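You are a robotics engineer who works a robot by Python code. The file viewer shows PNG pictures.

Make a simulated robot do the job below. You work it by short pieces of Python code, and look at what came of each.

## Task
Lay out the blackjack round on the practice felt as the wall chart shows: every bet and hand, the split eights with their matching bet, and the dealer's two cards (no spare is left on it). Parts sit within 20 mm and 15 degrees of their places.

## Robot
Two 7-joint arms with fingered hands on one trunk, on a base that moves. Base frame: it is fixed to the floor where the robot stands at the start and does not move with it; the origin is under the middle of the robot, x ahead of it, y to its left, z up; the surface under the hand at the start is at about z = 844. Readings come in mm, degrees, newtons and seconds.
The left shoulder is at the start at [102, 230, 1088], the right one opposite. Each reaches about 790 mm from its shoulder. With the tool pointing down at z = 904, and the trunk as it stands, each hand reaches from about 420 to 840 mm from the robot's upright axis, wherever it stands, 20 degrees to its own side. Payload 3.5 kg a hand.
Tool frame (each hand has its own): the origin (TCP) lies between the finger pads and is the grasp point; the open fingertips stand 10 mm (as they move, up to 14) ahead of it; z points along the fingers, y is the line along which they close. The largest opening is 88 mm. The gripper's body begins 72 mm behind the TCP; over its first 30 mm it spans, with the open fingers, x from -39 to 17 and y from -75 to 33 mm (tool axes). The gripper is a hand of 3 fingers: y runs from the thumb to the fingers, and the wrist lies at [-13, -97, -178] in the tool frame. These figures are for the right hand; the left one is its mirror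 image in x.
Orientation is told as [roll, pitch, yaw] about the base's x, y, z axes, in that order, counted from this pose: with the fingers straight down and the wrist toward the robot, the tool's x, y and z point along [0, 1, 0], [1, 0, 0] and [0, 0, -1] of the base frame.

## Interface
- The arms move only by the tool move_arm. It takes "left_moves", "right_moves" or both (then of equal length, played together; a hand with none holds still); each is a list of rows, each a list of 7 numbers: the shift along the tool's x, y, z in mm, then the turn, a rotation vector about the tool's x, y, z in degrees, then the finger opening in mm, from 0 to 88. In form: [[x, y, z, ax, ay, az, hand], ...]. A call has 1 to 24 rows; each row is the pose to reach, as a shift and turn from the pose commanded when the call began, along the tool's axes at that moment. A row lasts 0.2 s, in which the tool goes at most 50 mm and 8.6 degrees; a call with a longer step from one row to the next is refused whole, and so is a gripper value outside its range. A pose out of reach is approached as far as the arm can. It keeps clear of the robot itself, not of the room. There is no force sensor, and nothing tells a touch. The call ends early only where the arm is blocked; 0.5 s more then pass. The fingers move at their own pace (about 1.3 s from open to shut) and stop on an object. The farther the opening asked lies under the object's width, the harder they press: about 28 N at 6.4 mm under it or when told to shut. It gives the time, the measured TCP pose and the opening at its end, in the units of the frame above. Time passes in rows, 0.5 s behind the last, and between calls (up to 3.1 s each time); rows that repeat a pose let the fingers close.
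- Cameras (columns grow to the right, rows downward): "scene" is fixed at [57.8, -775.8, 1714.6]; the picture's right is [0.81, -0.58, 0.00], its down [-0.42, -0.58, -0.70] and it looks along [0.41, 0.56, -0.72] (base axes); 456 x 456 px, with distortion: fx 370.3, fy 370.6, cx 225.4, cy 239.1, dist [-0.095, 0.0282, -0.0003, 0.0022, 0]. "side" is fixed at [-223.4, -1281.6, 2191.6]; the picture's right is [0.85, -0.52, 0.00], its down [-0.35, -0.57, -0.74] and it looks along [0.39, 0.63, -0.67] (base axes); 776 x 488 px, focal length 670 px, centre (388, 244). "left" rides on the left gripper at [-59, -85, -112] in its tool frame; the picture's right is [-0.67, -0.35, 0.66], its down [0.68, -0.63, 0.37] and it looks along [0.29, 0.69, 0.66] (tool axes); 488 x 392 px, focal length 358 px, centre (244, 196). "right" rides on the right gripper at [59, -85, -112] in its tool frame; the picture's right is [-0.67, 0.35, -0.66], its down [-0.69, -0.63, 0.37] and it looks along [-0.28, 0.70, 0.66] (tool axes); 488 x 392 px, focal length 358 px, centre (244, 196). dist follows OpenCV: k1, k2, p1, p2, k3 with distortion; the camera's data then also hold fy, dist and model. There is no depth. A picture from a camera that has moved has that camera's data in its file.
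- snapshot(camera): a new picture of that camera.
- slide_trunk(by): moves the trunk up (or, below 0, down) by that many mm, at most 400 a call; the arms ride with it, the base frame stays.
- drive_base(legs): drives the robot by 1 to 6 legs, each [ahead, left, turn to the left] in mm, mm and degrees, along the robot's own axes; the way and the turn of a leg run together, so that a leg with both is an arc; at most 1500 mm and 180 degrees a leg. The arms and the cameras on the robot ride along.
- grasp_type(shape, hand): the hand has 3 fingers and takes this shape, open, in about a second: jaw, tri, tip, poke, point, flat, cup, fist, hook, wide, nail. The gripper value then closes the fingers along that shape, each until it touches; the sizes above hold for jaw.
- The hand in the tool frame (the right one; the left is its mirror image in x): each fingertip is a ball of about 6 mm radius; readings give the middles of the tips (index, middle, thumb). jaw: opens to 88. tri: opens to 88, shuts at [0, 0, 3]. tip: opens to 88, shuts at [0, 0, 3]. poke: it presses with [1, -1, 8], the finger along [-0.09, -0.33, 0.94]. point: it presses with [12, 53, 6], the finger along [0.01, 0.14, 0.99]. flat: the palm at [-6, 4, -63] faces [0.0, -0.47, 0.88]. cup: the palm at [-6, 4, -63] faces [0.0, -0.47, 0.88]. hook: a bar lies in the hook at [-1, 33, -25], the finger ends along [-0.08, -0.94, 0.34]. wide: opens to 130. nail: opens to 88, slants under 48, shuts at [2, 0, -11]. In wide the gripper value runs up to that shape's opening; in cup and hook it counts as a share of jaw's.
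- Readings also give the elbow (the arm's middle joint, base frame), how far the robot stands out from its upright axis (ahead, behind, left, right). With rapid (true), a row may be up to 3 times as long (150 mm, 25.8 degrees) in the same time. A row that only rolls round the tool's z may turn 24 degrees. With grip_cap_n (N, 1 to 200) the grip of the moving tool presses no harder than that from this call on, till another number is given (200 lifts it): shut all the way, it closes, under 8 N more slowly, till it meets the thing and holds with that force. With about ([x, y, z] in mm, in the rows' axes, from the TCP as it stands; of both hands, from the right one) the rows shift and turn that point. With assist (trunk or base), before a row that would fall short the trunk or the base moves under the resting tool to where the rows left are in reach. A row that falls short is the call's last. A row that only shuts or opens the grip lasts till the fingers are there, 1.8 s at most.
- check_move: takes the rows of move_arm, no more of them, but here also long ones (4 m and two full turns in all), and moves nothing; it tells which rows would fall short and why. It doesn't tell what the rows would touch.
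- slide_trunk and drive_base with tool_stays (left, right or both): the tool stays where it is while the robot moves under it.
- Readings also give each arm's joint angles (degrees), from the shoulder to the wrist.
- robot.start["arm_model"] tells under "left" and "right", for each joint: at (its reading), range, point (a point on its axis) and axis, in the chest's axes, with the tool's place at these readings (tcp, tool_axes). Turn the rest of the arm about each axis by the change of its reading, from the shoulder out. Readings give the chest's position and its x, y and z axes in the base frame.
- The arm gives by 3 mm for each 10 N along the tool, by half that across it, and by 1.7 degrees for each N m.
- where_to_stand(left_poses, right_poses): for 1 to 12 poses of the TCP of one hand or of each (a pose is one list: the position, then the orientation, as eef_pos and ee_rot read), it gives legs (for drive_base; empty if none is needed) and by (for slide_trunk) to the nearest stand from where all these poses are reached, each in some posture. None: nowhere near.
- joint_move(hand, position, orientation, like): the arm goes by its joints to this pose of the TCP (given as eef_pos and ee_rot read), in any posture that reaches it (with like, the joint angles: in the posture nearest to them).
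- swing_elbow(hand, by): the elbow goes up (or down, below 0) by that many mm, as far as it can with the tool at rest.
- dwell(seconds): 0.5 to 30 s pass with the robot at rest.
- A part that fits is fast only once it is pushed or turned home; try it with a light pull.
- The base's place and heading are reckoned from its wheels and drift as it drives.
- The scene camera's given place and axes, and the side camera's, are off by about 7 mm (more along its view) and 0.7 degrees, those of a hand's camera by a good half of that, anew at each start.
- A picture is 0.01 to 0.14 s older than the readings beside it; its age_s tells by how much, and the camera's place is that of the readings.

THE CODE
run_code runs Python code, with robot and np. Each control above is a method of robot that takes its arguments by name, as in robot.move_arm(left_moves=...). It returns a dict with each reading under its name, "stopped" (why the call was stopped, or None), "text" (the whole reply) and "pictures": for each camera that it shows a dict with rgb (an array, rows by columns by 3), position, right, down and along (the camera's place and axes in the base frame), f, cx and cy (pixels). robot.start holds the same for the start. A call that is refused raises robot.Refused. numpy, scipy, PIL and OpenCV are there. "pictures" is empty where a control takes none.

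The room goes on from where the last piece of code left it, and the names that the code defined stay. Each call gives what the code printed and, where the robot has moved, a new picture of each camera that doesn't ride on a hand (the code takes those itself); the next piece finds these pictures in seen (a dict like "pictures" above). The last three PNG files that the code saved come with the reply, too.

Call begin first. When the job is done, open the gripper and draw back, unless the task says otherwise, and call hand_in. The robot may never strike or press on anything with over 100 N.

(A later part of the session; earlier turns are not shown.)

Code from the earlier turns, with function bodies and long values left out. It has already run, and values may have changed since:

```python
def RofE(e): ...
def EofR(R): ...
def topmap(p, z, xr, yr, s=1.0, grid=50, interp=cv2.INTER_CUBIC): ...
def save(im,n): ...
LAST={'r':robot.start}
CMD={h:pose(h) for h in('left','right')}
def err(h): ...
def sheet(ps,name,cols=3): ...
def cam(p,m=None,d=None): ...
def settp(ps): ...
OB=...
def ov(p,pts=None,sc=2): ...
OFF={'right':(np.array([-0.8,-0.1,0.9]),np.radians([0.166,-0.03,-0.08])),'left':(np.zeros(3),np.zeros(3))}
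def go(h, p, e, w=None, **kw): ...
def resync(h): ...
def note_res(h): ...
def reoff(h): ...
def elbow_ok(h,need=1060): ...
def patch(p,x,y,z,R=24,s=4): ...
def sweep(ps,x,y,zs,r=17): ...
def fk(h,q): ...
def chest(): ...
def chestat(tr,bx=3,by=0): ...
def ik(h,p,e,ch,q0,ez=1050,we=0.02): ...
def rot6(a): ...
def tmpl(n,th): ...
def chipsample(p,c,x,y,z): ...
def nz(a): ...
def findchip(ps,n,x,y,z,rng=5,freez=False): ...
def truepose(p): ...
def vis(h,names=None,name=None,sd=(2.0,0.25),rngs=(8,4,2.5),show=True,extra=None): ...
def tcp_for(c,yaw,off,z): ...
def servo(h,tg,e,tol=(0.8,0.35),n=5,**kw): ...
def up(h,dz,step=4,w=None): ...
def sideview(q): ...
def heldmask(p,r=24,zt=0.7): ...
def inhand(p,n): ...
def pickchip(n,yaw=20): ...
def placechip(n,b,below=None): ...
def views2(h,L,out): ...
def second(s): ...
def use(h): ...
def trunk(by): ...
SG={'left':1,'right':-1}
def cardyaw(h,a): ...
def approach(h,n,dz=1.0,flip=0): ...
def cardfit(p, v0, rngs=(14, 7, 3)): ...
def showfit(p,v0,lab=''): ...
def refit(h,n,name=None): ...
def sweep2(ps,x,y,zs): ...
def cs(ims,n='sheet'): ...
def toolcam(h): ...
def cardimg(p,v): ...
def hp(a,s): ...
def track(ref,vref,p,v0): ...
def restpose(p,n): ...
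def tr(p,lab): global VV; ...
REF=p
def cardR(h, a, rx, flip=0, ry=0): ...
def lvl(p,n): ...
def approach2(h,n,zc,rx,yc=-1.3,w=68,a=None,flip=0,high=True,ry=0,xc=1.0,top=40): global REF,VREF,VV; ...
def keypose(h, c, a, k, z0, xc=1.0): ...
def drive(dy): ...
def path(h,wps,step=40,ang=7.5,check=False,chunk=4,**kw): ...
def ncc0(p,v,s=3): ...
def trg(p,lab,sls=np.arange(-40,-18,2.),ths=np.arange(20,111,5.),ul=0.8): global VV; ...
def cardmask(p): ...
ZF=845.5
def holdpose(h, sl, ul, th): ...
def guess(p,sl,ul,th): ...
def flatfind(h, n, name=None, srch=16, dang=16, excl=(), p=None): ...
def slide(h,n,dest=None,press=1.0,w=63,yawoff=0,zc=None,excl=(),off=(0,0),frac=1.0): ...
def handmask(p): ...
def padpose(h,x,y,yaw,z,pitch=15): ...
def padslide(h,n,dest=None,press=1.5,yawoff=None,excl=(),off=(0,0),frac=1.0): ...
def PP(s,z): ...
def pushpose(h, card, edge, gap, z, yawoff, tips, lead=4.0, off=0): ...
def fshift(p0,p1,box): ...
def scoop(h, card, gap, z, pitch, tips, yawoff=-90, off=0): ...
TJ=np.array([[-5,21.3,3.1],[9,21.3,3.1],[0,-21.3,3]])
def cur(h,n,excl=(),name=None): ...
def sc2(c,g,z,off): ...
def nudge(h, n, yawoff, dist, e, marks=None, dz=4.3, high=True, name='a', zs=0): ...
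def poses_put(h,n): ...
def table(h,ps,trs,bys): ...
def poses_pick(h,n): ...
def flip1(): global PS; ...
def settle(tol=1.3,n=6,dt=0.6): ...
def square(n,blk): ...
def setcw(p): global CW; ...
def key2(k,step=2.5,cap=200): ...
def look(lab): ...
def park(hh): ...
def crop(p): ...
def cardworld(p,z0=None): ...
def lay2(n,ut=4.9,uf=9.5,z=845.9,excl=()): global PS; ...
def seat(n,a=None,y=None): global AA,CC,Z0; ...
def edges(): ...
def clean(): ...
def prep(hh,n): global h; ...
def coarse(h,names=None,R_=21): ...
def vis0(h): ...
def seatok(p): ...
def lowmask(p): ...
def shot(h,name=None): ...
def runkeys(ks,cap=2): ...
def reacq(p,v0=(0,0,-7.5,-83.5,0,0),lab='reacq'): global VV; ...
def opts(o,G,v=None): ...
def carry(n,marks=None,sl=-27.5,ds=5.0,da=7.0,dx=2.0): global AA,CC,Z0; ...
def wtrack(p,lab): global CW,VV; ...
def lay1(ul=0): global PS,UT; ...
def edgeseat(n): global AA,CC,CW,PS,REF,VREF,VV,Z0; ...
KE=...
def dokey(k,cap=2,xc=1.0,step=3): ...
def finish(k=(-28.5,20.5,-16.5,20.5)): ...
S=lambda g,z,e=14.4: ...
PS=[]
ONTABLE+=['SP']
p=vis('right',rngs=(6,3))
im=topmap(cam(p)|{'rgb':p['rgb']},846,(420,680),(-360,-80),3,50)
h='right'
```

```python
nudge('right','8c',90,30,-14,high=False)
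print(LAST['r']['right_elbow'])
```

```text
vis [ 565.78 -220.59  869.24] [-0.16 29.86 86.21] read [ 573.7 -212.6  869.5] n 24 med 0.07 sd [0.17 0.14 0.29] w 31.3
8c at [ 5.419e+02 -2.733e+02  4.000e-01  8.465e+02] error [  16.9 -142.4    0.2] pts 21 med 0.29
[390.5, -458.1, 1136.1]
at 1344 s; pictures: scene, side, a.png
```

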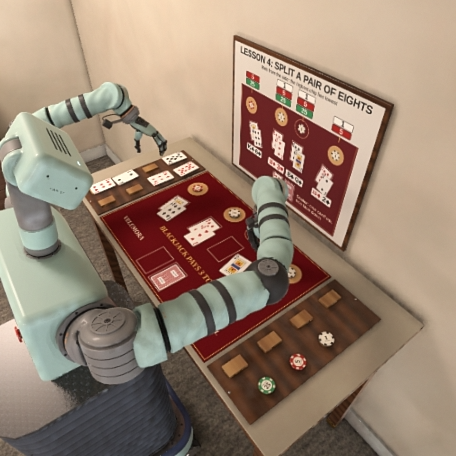

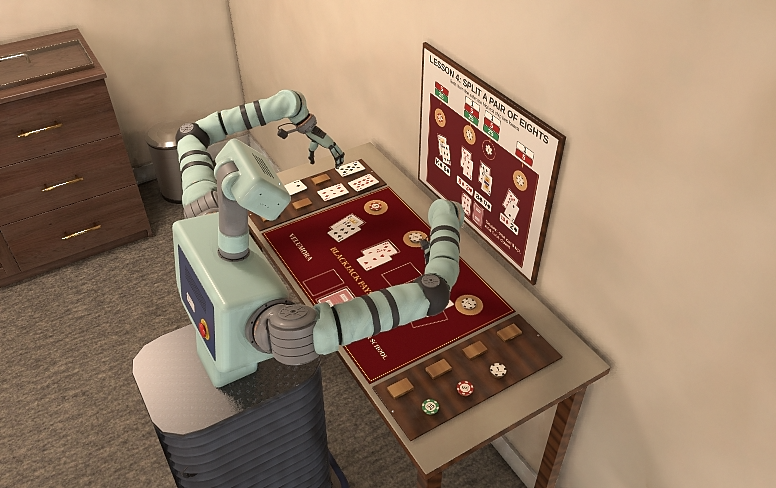

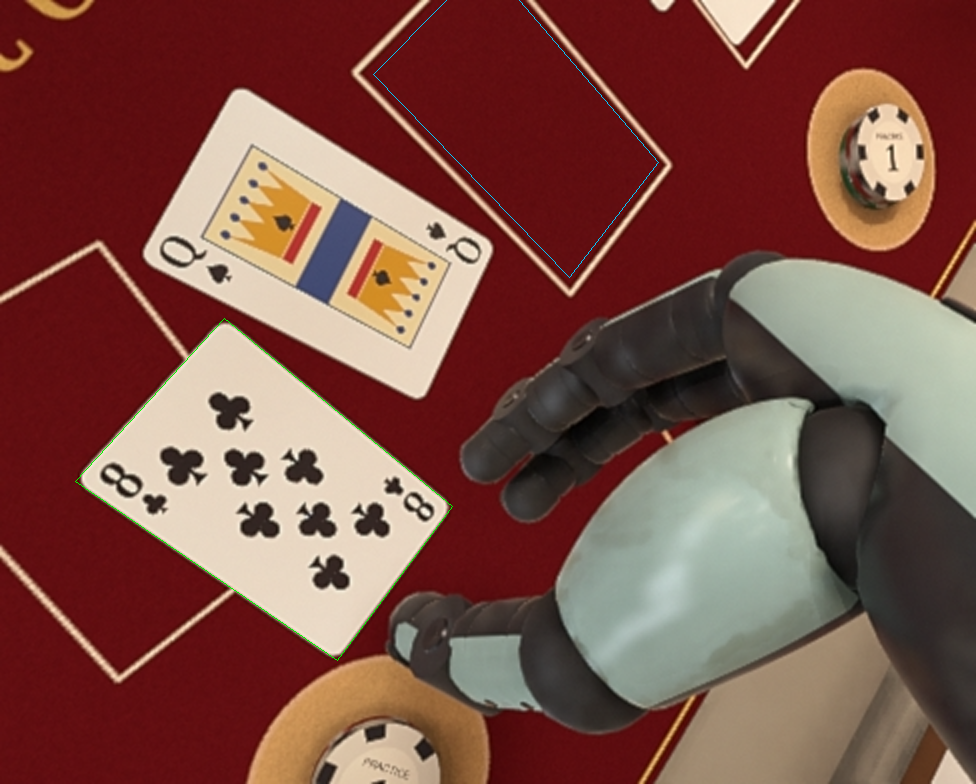

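```python
nudge('right','8c',90,40,-12,high=False)
print(LAST['r']['right_elbow'])
```

```text
vis [ 558.74 -251.31  869.64] [4.000e-02 2.985e+01 9.034e+01] read [ 566.8 -244.   867.8] n 19 med 0.03 sd [0.17 0.13 0.23] w 30.4
8c at [ 537.1 -307.4  -13.9  846.5] error [  12.1 -176.5  -14.1] pts 8 med 0.13
[380.9, -494.5, 1132.6]
at 1357 s; pictures: scene, side, a.png
```

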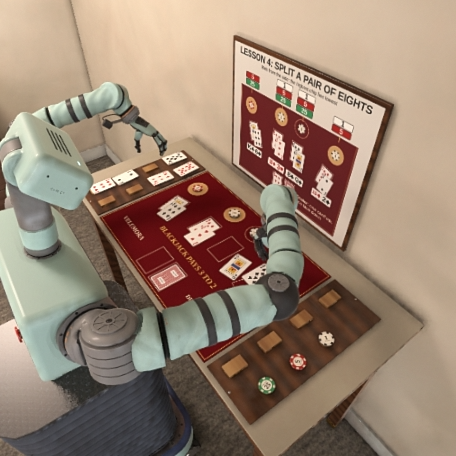

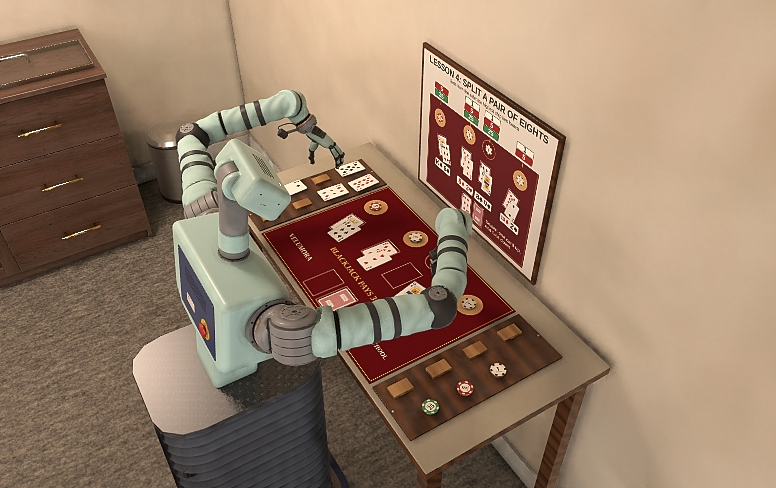

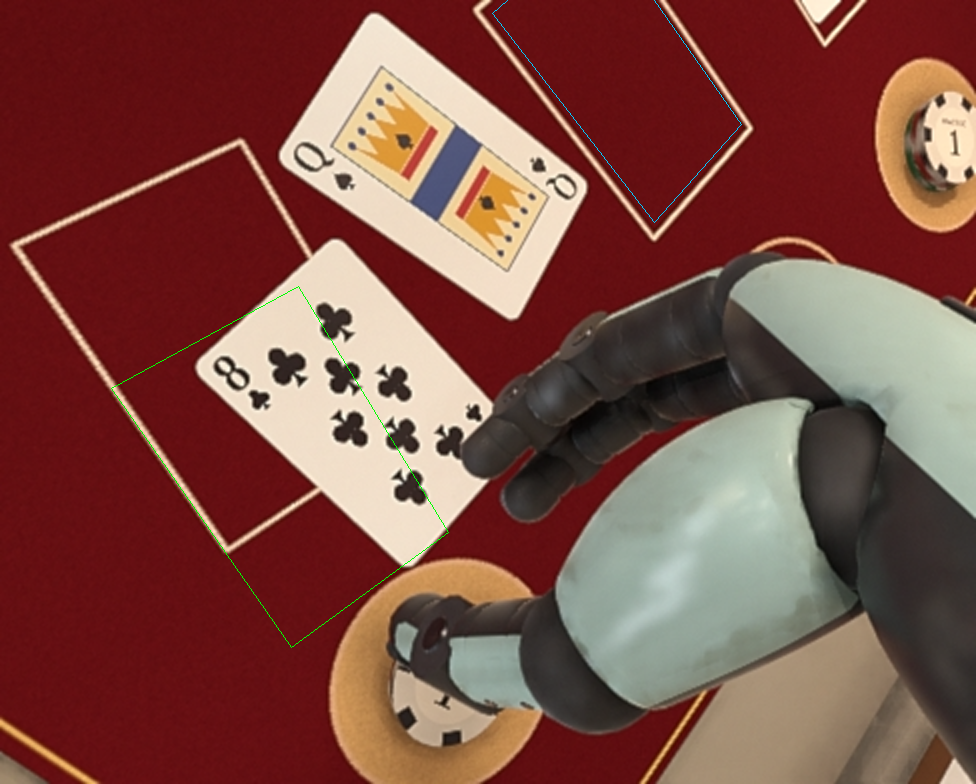

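```python
OB['8c']['v'][:3]=[542,-276,0]
p=vis(h,rngs=(6,3)); flatfind(h,'8c','a',srch=10,dang=10,p=p); print(OFF[h], LAST['r']['chest position'], LAST['r']['right_joint angles'])
```

```text
vis [ 559.4  -295.19  925.3 ] [-0.11 30.18 90.58] read [ 567.6 -286.9  924.9] n 49 med 0.08 sd [0.27 0.16 0.29] w 31.4
8c at [ 5.419e+02 -2.786e+02 -6.000e-01  8.465e+02] error [  16.9 -147.7   -0.8] pts 20 med 0.19
(array([-6.45592063, -9.25323495, -0.1867087 ]), array([ 0.0034966 ,  0.00128308, -0.0095307 ])) [25.4, -188.3, 1136.8] [89.6, 37.9, -70.3, 72.4, 122.6, -101.3, -6.9]
at 1357 s; pictures: a.png
```

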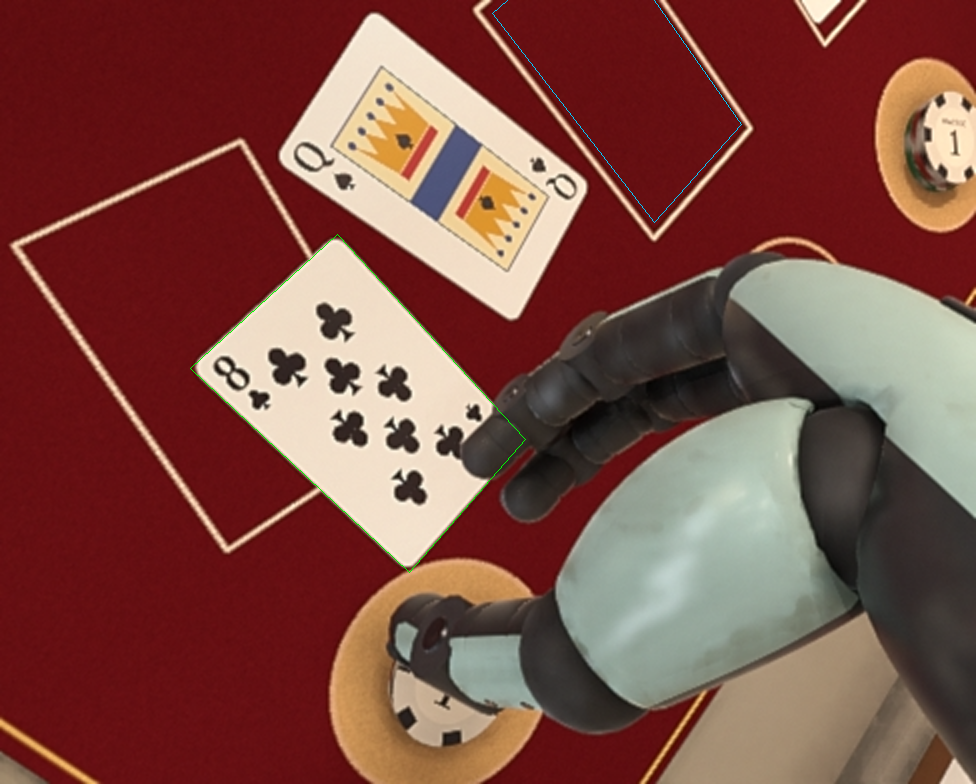

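```python
def nudge(h,n,yawoff,dist,e,marks=None,dz=4.3,high=True,name='a',zs=0):
    use(h); T=TJ*[SG[h],1,1]; c=OB[n]['v'][:3].copy(); off=e+7*SG[h]; marks=marks or ONTABLE
    S=lambda g,z:scoop(h,c,g,ZF+z,30,T,yawoff=yawoff,off=off)
    def v_(**k):
        p=vis(h,marks,show=False,**k); t=truepose(p)[0]; d=t[2]-p['read'][0][2]; dc=float(np.clip(d,-.5,.5))
        OFF[h][0][2]+=dc-d; print('dz %.2f'%d,end=' '); return p
    if high:
        if CMD[h][0][2]<915: up(h,920-CMD[h][0][2],20)
        go(h,*S(10,65),30,step=25,grip_cap_n=200); elbow_ok(h,1075); v_(rngs=(12,6,3))
    go(h,*S(10,28),step=14); v_()
    go(h,*S(10,11),step=8); v_()
    go(h,*S(10,dz),step=2); print('lag',err(h)[0],end=' '); go(h,*S(3,dz),step=2.5)
    go(h,*S(1.6-dist,dz),step=1.5); p=shot(h); print('lag',err(h)[0]); globals()['PN']=p
    go(h,*S(7-dist,dz+1.2),step=3); up(h,60,20)
    ey=RofE([0,0,c[2]+yawoff])[:2,1]; OB[n]['v'][:3]=np.r_[c[:2]-ey*dist/(1+e*e/2500),c[2]+np.degrees(e*dist/(2500+e*e))]
    p=vis(h,marks,show=False); flatfind(h,n,name,srch=10,dang=14,p=p)
OB['8c']['v'][3]=845.9
nudge('right','8c',90,40,-8,high=False)
save(PN['rgb'],'b')
```

```text
dz 0.88 dz 0.65 lag [ 1.7 -1.1 -0.5] lag [ 2.  -0.5  0.4]
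8c at [ 539.4 -319.    -3.5  845.9] error [  14.4 -188.1   -3.7] pts 21 med 0.1
at 1370 s; pictures: scene, side, a.png, b.png
```

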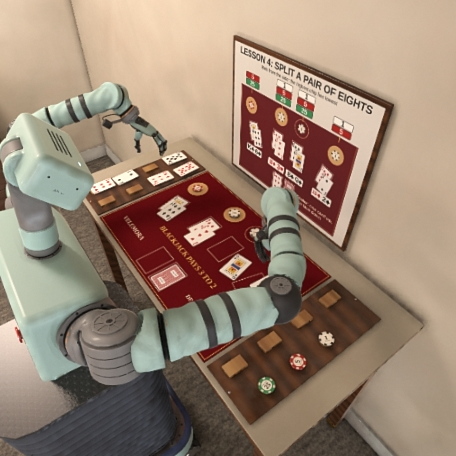

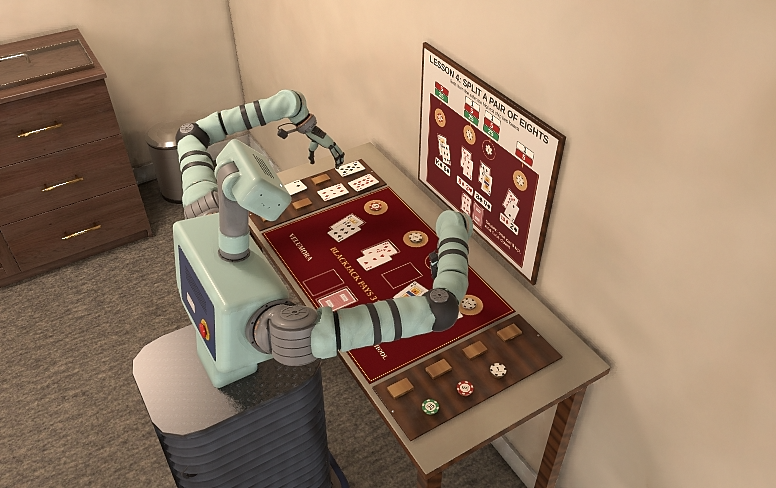

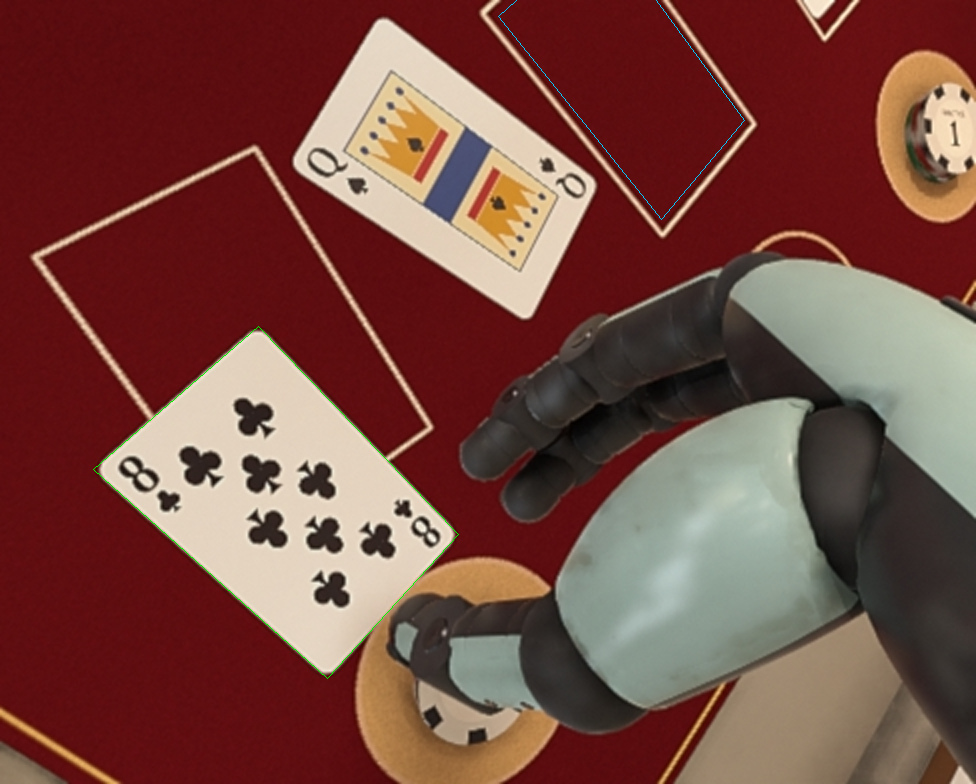

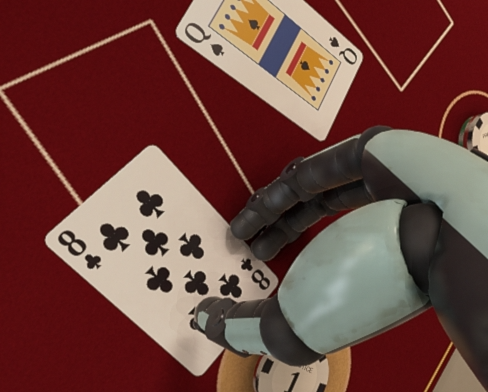

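```python
nudge('right','8c',90,36,-2,high=False)
ps=[]
for k in((-23,8,39,9),KE[0],KE[5],KE[-1]):
    t,R,w=keypose('right',np.array([535,-393.]),0,k,ZF); ps.append((t,EofR(R)))
print('edge'); table('right',ps,(30,60,90),(-350,-300,-250,-200,-150))
print('put 8c'); table('right',poses_put('right','8c'),(30,60,90),(-250,-200,-150,-100,-50,0))
print('put Qs'); table('right',poses_put('right','Qs'),(30,60,90),(-250,-200,-150,-100,-50,0))
print([j['range'] for j in robot.start['arm_model']['right']['joints']] if 'joints' in robot.start['arm_model']['right'] else robot.start['arm_model']['right'].keys())
```

```text
dz 0.30 dz 0.35 lag [ 1.  0. -1.] lag [ 0.6 -1.8  0.1]
8c at [ 537.6 -355.6   -1.8  845.9] error [  12.6 -224.7   -2. ] pts 19 med 0.09
edge
  tr 30   -350:   0/q4  85- 87/e1049 |  -300:   0/q4  87- 88/e1049 |  -250:   0/q4  87- 88/e1049 |  -200:   0/q4  84- 87/e1048 |  -150:   0/q4  79- 84/e1059 |
  tr 60   -350:   0/q4  79- 81/e1053 |  -300:   0/q4  81- 81/e1049 |  -250:   0/q4  80- 82/e1053 |  -200:   0/q4  78- 81/e1067 |  -150:   0/q4  73- 78/e1064 |
  tr 90   -350:   0/q4  71- 73/e1085 |  -300:   0/q4  73- 74/e1084 |  -250:   0/q4  73- 75/e1084 |  -200:   0/q4  70- 74/e1091 |  -150:   0/q4  65- 71/e1098 |
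put 8c
  tr 30   -250:   0/q4  66- 75/e1049 |  -200:   0/q4  75- 82/e1049 |  -150:   0/q4  82- 86/e1049 |  -100:   0/q4  87- 89/e1049 |   -50:   0/q4  90- 90/e1049 |     0:   0/q4  90- 92/e1049 |
  tr 60   -250:   0/q4  59- 68/e1074 |  -200:   0/q4  69- 75/e1073 |  -150:   0/q4  76- 80/e1070 |  -100:   0/q4  81- 83/e1055 |   -50:   0/q4  84- 85/e1049 |     0:   0/q4  83- 87/e1049 |
  tr 90   -250:   0/q4  50- 59/e1097 |  -200:   0/q4  61- 67/e1107 |  -150:   0/q4  69- 72/e1108 |  -100:   0/q4  74- 75/e1092 |   -50:   0/q4  76- 78/e1082 |     0:   0/q4  76- 80/e1082 |
put Qs
  tr 30   -250:   0/q4  79- 86/e1052 |  -200:   0/q4  87- 92/e1049 |  -150:   0/q4  93- 96/e1049 |  -100:   0/q4  97- 98/e1049 |   -50:   0/q4  98- 99/e1049 |     0:   0/q4  97-100/e1049 |
  tr 60   -250:   0/q4  73- 80/e1082 |  -200:   0/q4  81- 86/e1073 |  -150:   0/q4  87- 90/e1059 |  -100:   0/q4  91- 92/e1049 |   -50:   0/q4  92- 94/e1049 |     0:   0/q4  91- 95/e1049 |
  tr 90   -250:   0/q4  66- 72/e1114 |  -200:   0/q4  75- 79/e1092 |  -150:   0/q4  81- 83/e1097 |  -100:   0/q4  84- 86/e1078 |   -50:   0/q4  85- 88/e1074 |     0:   0/q4  84- 89/e1087 |
dict_keys(['at', 'range', 'point', 'axis', 'slides', 'tcp', 'tool_axes'])
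at 1382 s; pictures: scene, side, a.png
```

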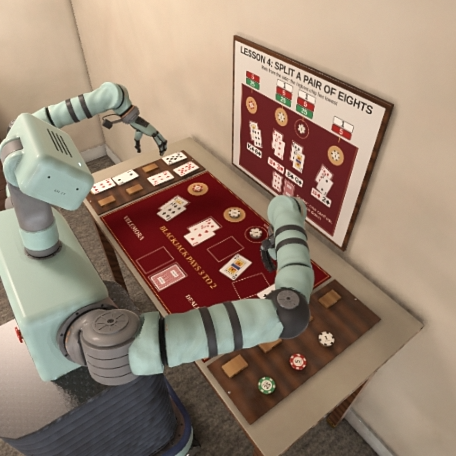

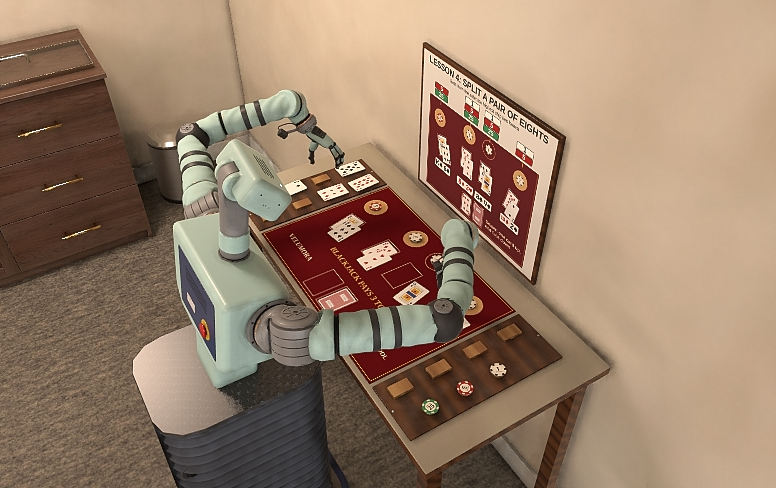

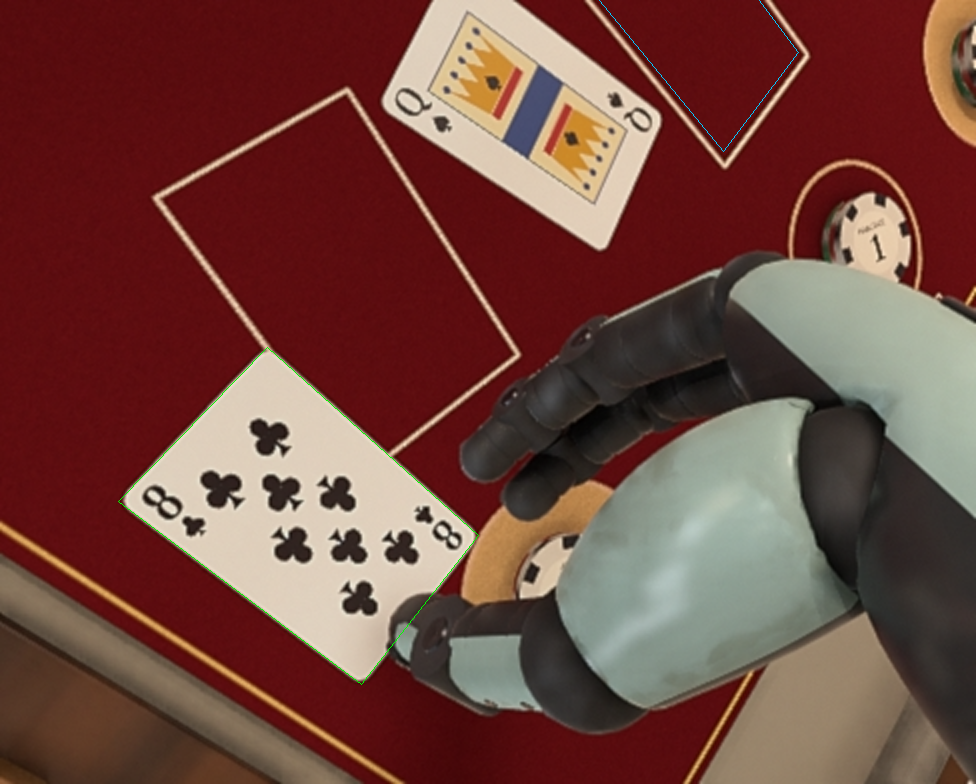

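```python
nudge('right','8c',90,24,-2,high=False)
p=shot(h); im=topmap(cam(p)|{'rgb':p['rgb']},846,(440,640),(-490,-290),3.5,20); save(im,'b')
```

```text
dz 1.26 dz 0.68 lag [ 0.5 -0.1  0.6] lag [0.8 1.  0.8]
8c at [ 536.8 -380.1   -1.   845.9] error [  11.8 -249.2   -1.2] pts 18 med 0.03
at 1391 s; pictures: scene, side, a.png, b.png
```

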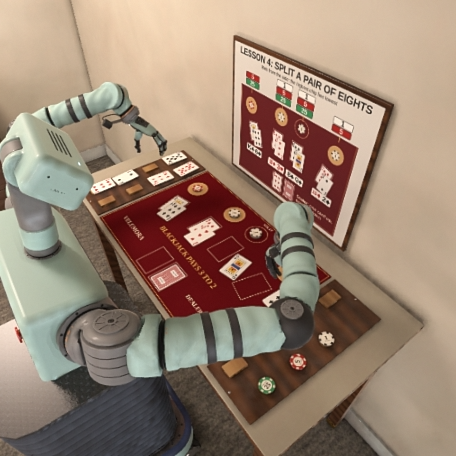

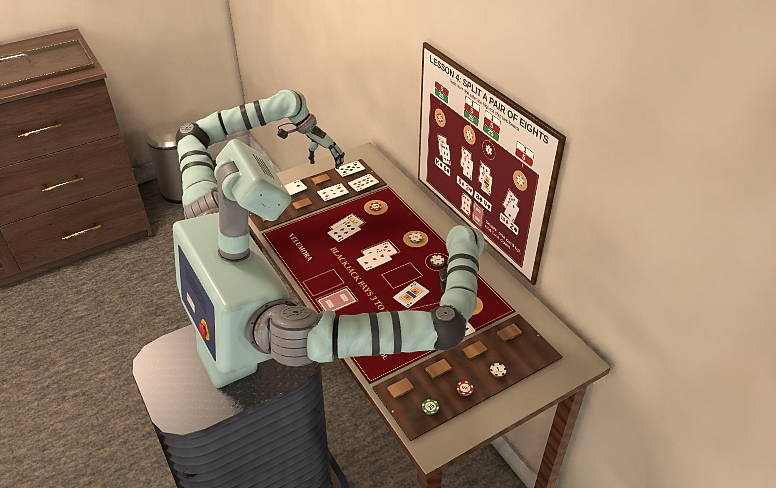

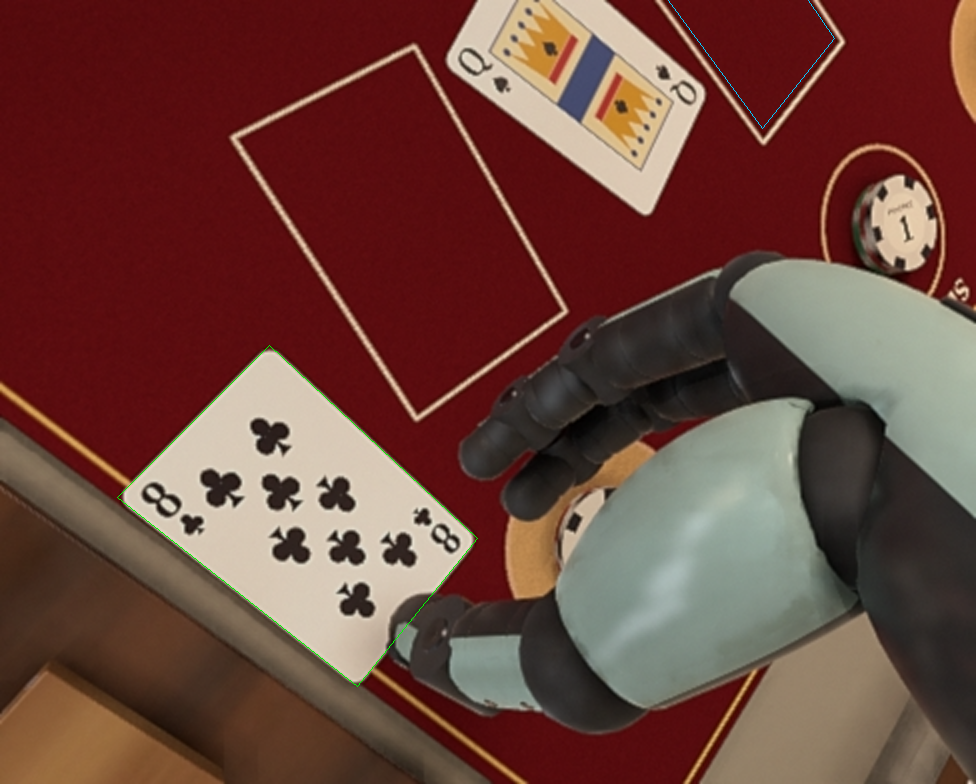

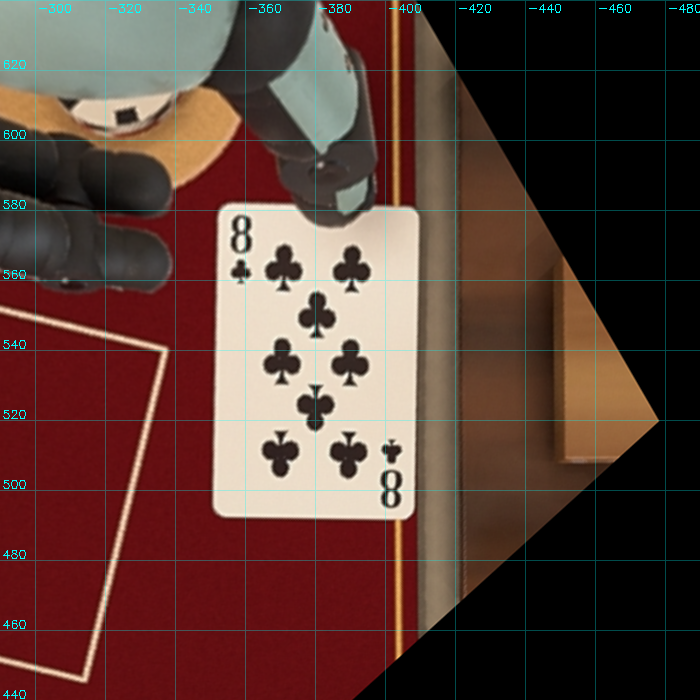

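```python
nudge('right','8c',90,11.5,1,high=False)
p=shot(h); im=topmap(cam(p)|{'rgb':p['rgb']},846,(460,620),(-470,-330),4.5,20); save(im,'b')
```

```text
dz 0.89 dz 0.13 lag [0.9 0.5 0. ] lag [ 1.7 -0.8  0. ]
8c at [ 5.371e+02 -3.925e+02  4.000e-01  8.459e+02] error [ 1.210e+01 -2.616e+02  2.000e-01] pts 18 med 0.06
at 1400 s; pictures: scene, side, a.png, b.png
```

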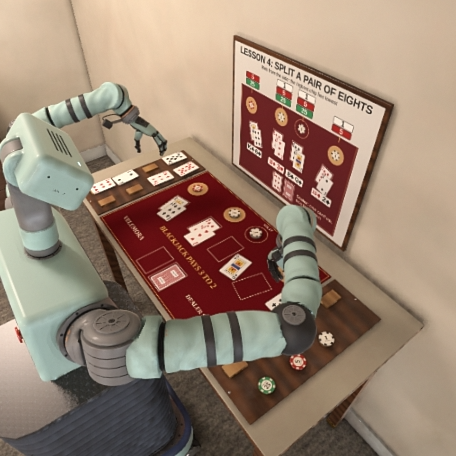

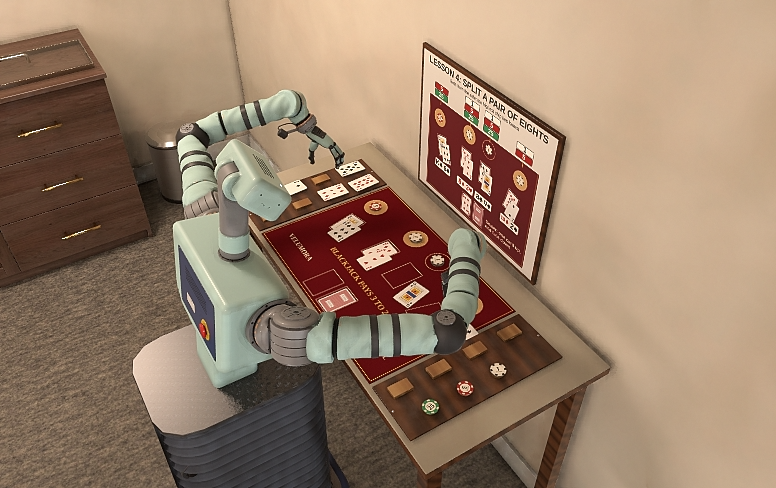

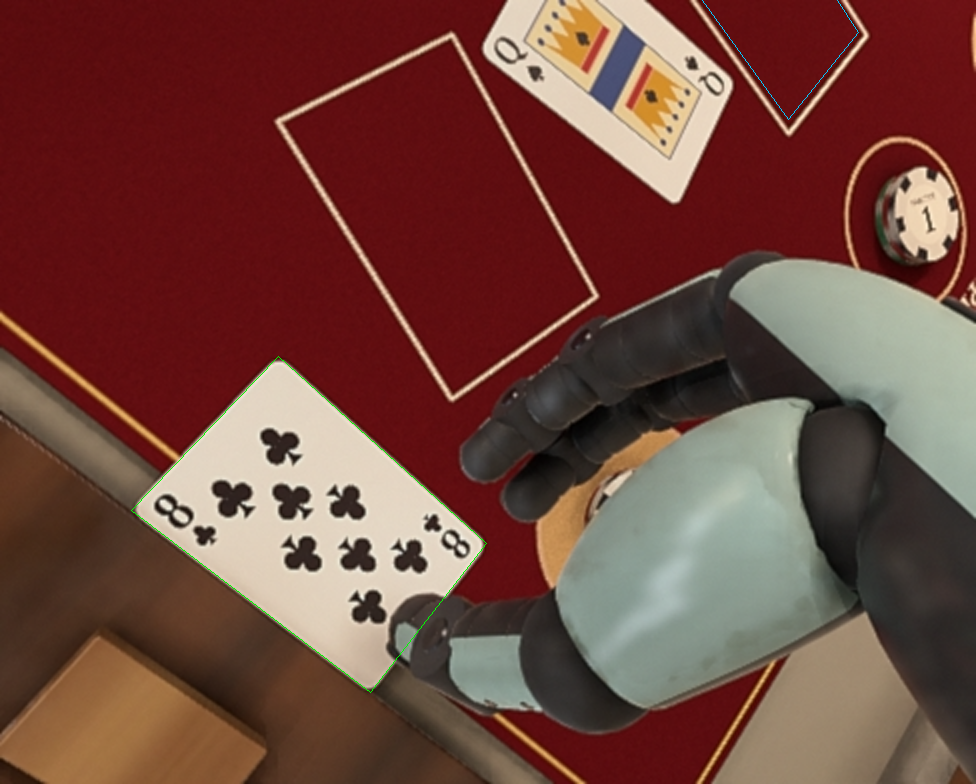

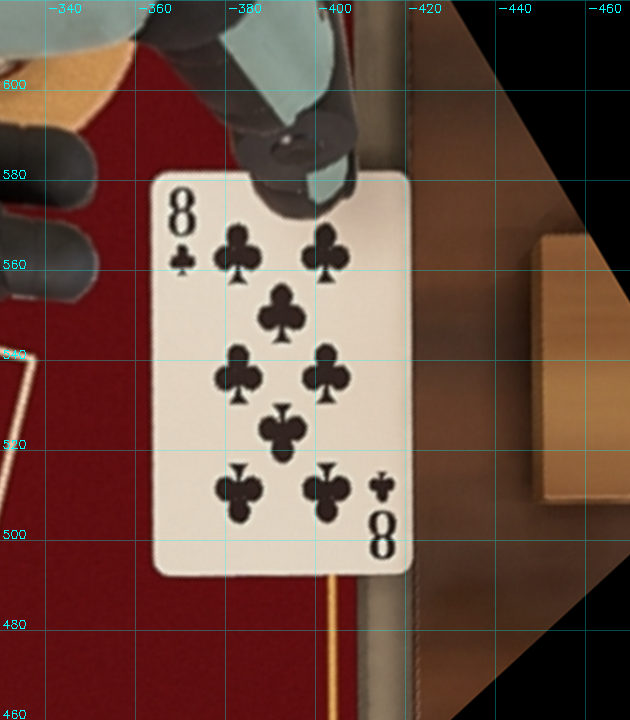

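```python
edgeseat('8c')
print('lag',err(h)[0],LAST['r']['right_elbow'])
for u in(8.5,7.5,6.6,5.8):
    key2((-23,u,39,9),step=1); look(str(u)); print('   lag',err(h)[0],np.round(edges(),1))
sheet([crop(q) for q in PS],'sheet',4); save(ov(REF),'a')
```

```text
vis [ 535.61 -383.97  877.37] [-5.00e-02  3.00e-02  9.07e+01] read [ 545.  -375.1  875.3] n 59 med 0.12 sd [0.12 0.14 0.31] w 48.5
vis [ 536.6  -383.81  862.69] [-8.000e-02  7.000e-02  9.019e+01] read [ 545.9 -376.5  860.4] n 46 med 0.08 sd [0.09 0.17 0.32] w 48.5
vis [ 535.9  -384.09  859.2 ] [-2.000e-02  1.400e-01  9.068e+01] read [ 545.  -375.7  857.4] n 42 med 0.09 sd [0.09 0.18 0.34] w 48.5
[-1.09 -8.43 13.32 -0.14  0.02  0.28] [-1.05 -8.63 13.12  0.1   0.22  0.31]
lag [ 1.3  0.4 -1.6] [308.9, -616.6, 1059.6]
8.5 ncc 1.0 w 48.5 / 50.0  low [-28.6   0.1] high [28.6  0.2] tilt 0.1 along 0.3 yaw 0.5 th [-23.    9.3] f [39.7  8.6] [39.6  8.9]
   lag [ 0.9 -1.4 -0. ] [0.1 0.1]
7.5 ncc 1.0 w 48.5 / 50.0  low [-28.4   0.4] high [28.8  1.3] tilt 1.0 along 0.1 yaw 0.4 th [-23.    8.3] f [39.7  8.6] [39.6  8.9]
   lag [ 2.1 -0.6 -2.7] [0.4 1. ]
6.6 ncc 1.0 w 48.5 / 50.0  low [-28.   -0.8] high [28.8  5.8] tilt 6.7 along 0.3 yaw 0.4 th [-23.    7.4] f [39.7  8.6] [39.6  8.9]
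   lag [ 2.5 -0.7 -2.6] [-0.8  6.7]
5.8 ncc 0.99 w 48.5 / 50.0  low [-28.2  -1.8] high [27.9  9.1] tilt 11.0 along 0.6 yaw 0.4 th [-23.    6.6] f [39.7  8.6] [39.6  8.9]
   lag [ 1.9 -0.9  0.1] [-1.8 11. ]
at 1407 s; pictures: scene, side, sheet.png, a.png
```

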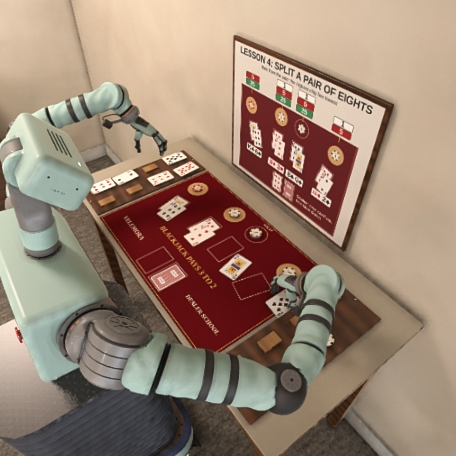

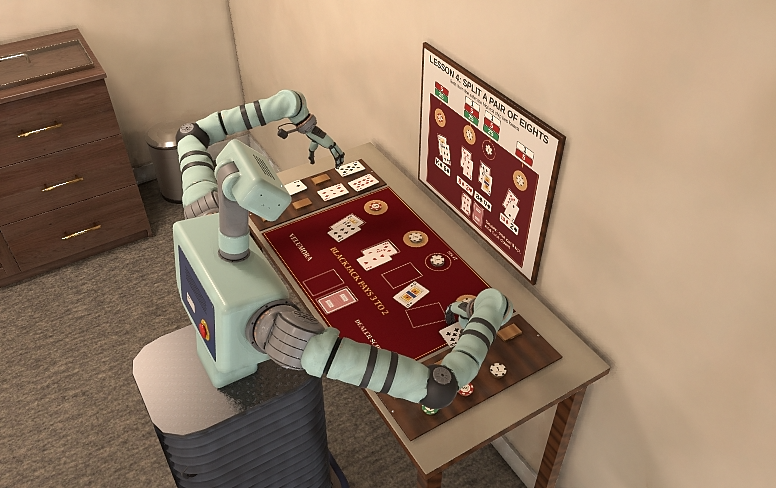

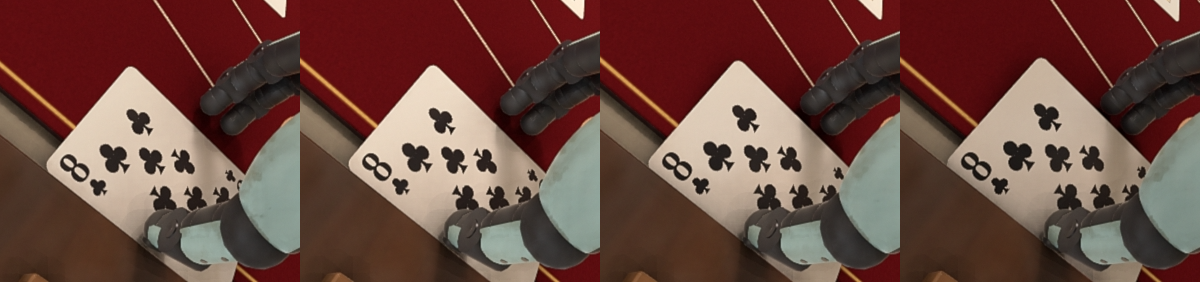

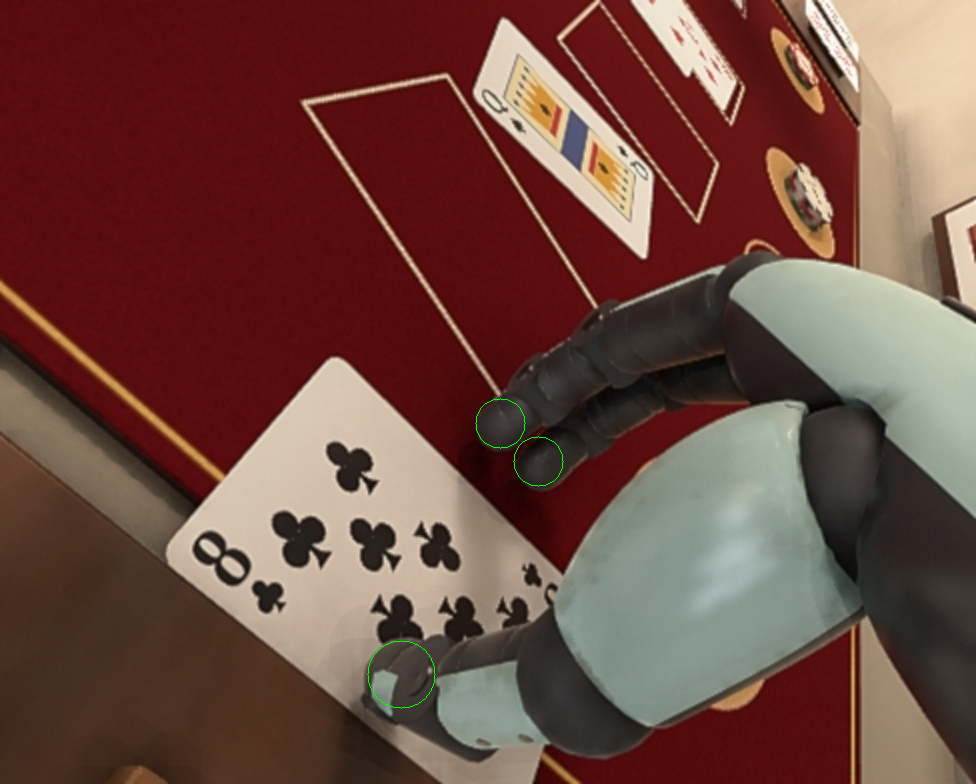

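```python
for u in(5.0,4.3):
    key2((-22.6,u,39.4,9),step=1); look(str(u)); print('   lag',err(h)[0],np.round(edges(),1))
    if edges()[1]>13.5: break
UE=u
sheet([crop(q) for q in PS],'sheet',4)
```

```text
5.0 ncc 0.98 w 48.5 / 50.0  low [-27.9  -3.6] high [26.  15.8] tilt 19.7 along 0.3 yaw 0.3 th [-22.6   5.8] f [40.1  8.6] [39.9  8.9]
   lag [ 1.6 -0.8  0.1] [-3.6 19.7]
at 1408 s; pictures: scene, side, sheet.png
```

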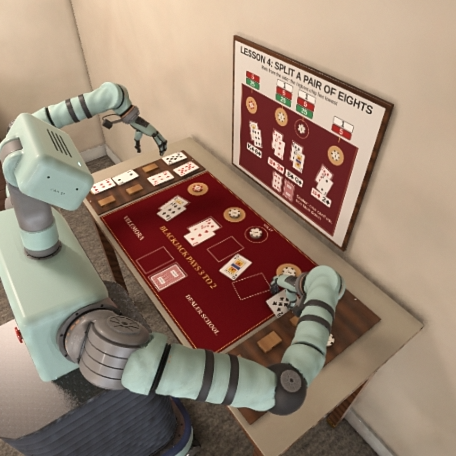

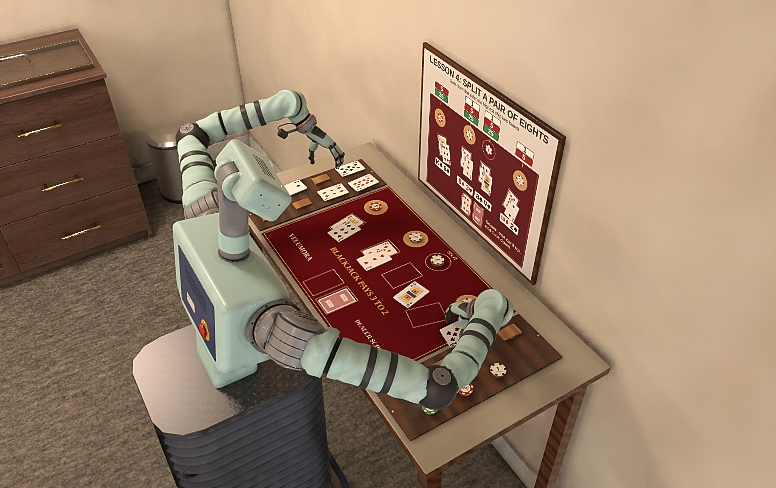

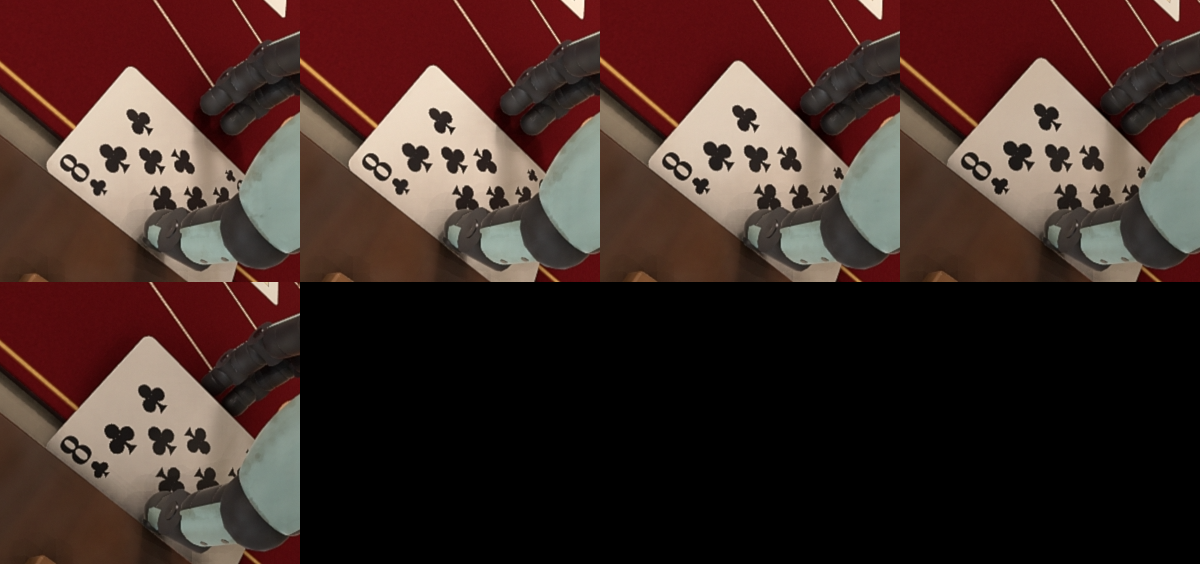

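```python
sh=lambda ks,d:[(k[0],k[1]+d,k[2],k[3]+d) for k in ks]
PS=[]
ok=runkeys([(k[0],k[1]+.7,k[2],k[3]+.3) for k in KE[:6]]); print(ok)
sheet([crop(q) for q in PS],'sheet',3)
```

```text
lag [ 2.  -0.6 -0.9] (-22.6, 5.0, 36, 8.8) ncc 0.98 w 46.3 / 46.7  low [-27.8  -3.7] high [26.1 15.3] tilt 19.5 along 0.3 yaw 0.4 th [-21.9   5.4] f [35.6  8.3] [37.4  8.5]
lag [ 2.2 -0.1 -1.4] (-22.6, 5.0, 32.6, 8.8) ncc 0.98 w 43.9 / 43.3  low [-28.1  -3.6] high [25.8 15.6] tilt 19.7 along 0.2 yaw 0.4 th [-22.7   4.3] f [33.6  8.2] [33.8  7.6]
lag [ 1.7  1.6 -2.3] (-22.6, 5.1000000000000005, 29.3, 8.8) ncc 0.98 w 39.9 / 40.0  low [-27.8  -3.6] high [26.1 15.8] tilt 19.8 along 0.1 yaw 0.4 th [-21.6   5.1] f [28.4  8.9] [30.2  8.8]
lag [ 2.2  0.3 -2. ] (-25, 8.7, 26.9, 9.3) ncc 0.97 w 39.5 / 40.0  low [-28.3  -3.4] high [25.2 17. ] tilt 20.9 along 0.1 yaw 0.3 th [-24.3   8.6] f [27.5  8.5] [27.8  9.2]
lag [ 2.4  0.1 -2.2] (-29.5, 10.1, 22.9, 12.8) ncc 0.96 w 40.4 / 40.0  low [-27.9  -3.8] high [22.  24.1] tilt 29.2 along 0.3 yaw 0.3 th [-29.6   9.6] f [23.2 12. ] [23.6 12.7]
lag [ 2.5 -0.2 -0.6] (-32, 10.1, 17.3, 15.3) ncc 0.95 w 40.4 / 40.0  low [-28.1  -4. ] high [17.3 30.8] tilt 37.5 along 0.6 yaw 0.5 th [-33.6   9.4] f [19.1 14.7] [19.4 15.4]
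True
at 1412 s; pictures: scene, side, sheet.png
```

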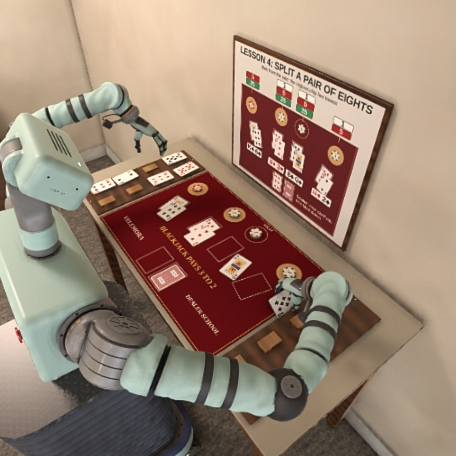

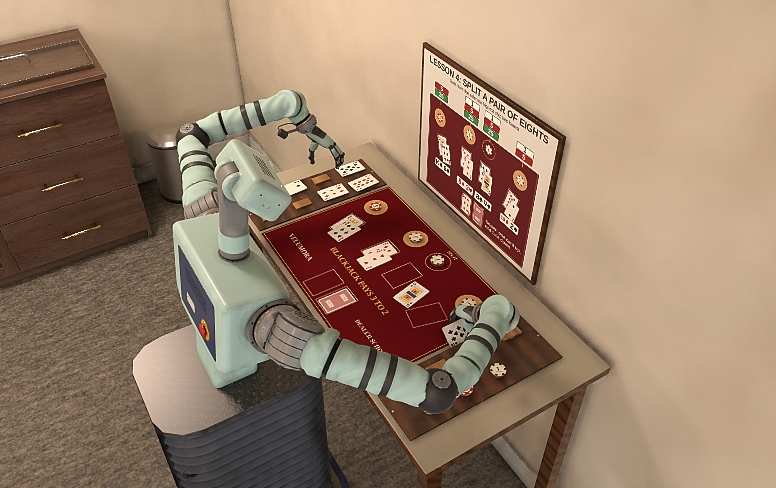

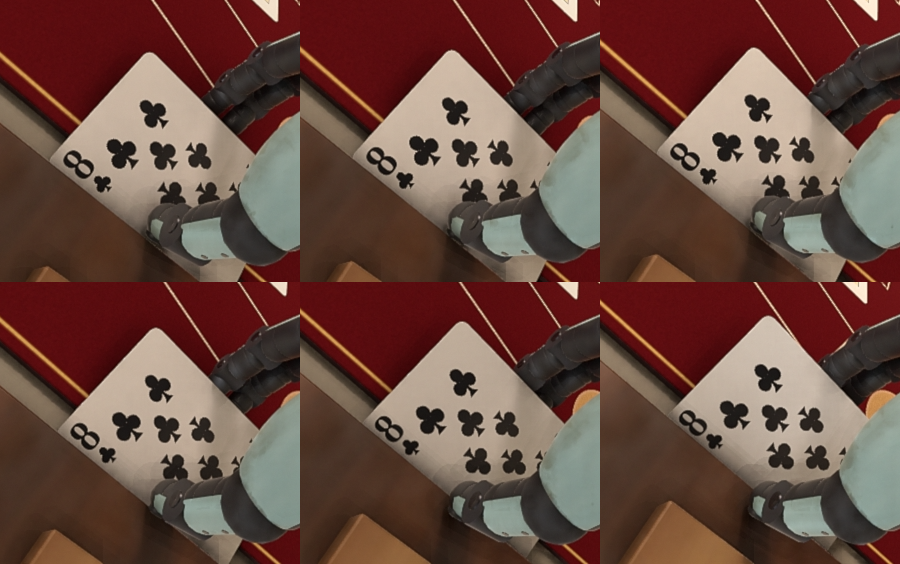

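```python
PS=[]
ok=runkeys(sh(KE[6:],.6)) and finish((-29.5,17.6,-17.5,17.6)); print(ok)
sheet([crop(q) for q in PS],'sheet',4)
```

```text
lag [ 2.6 -1.  -0.5] (-32, 10.0, 12.5, 16.1) ncc 0.94 w 32.6 / 32.9  low [-28.2  -3.9] high [11.9 36.8] tilt 45.5 along 0.2 yaw 0.6 th [-32.1   9.2] f [13.1 15.7] [13.5 16.3]
lag [ 2.6 -0.3  0.8] (-31.5, 10.299999999999999, 6.5, 17.6) ncc 0.93 w 25.9 / 26.7  low [-27.6  -4. ] high [ 5.5 42.6] tilt 54.7 along 0.2 yaw 0.6 th [-31.4  10.5] f [ 6.7 17.3] [ 7.9 17.4]
lag [ 3.  -1.  -1.6] (-31, 11.6, 1, 18.6) ncc 0.91 w 22.4 / 20.8  low [-27.9  -3.4] high [ 0.9 46.1] tilt 59.8 along 0.1 yaw 0.7 th [-31.2  12.2] f [ 2.4 18. ] [ 2.1 18.1]
lag [ 2.5 -0.2  0.1] (-31, 13.6, -5, 18.6) ncc 0.9 w 15.9 / 14.5  low [-27.8  -4. ] high [-4.1 48.1] tilt 65.5 along 0.1 yaw 1.2 th [-31.3  14.2] f [-5.  17.4] [-5.  17.4]
lag [ 2.9 -0.2 -0.9] (-30.5, 15.6, -11, 18.6) ncc 0.9 w 8.6 / 7.7  low [-27.8  -3.5] high [-8.6 50.4] tilt 70.4 along 0.1 yaw 1.1 th [-30.9  16.8] f [-10.   17.3] [-10.   17.4]
reacq [ -0.3  -0.8  -5.1 -85.1   1.6  -5. ] 0.97
True
at 1422 s; pictures: scene, side, sheet.png
```

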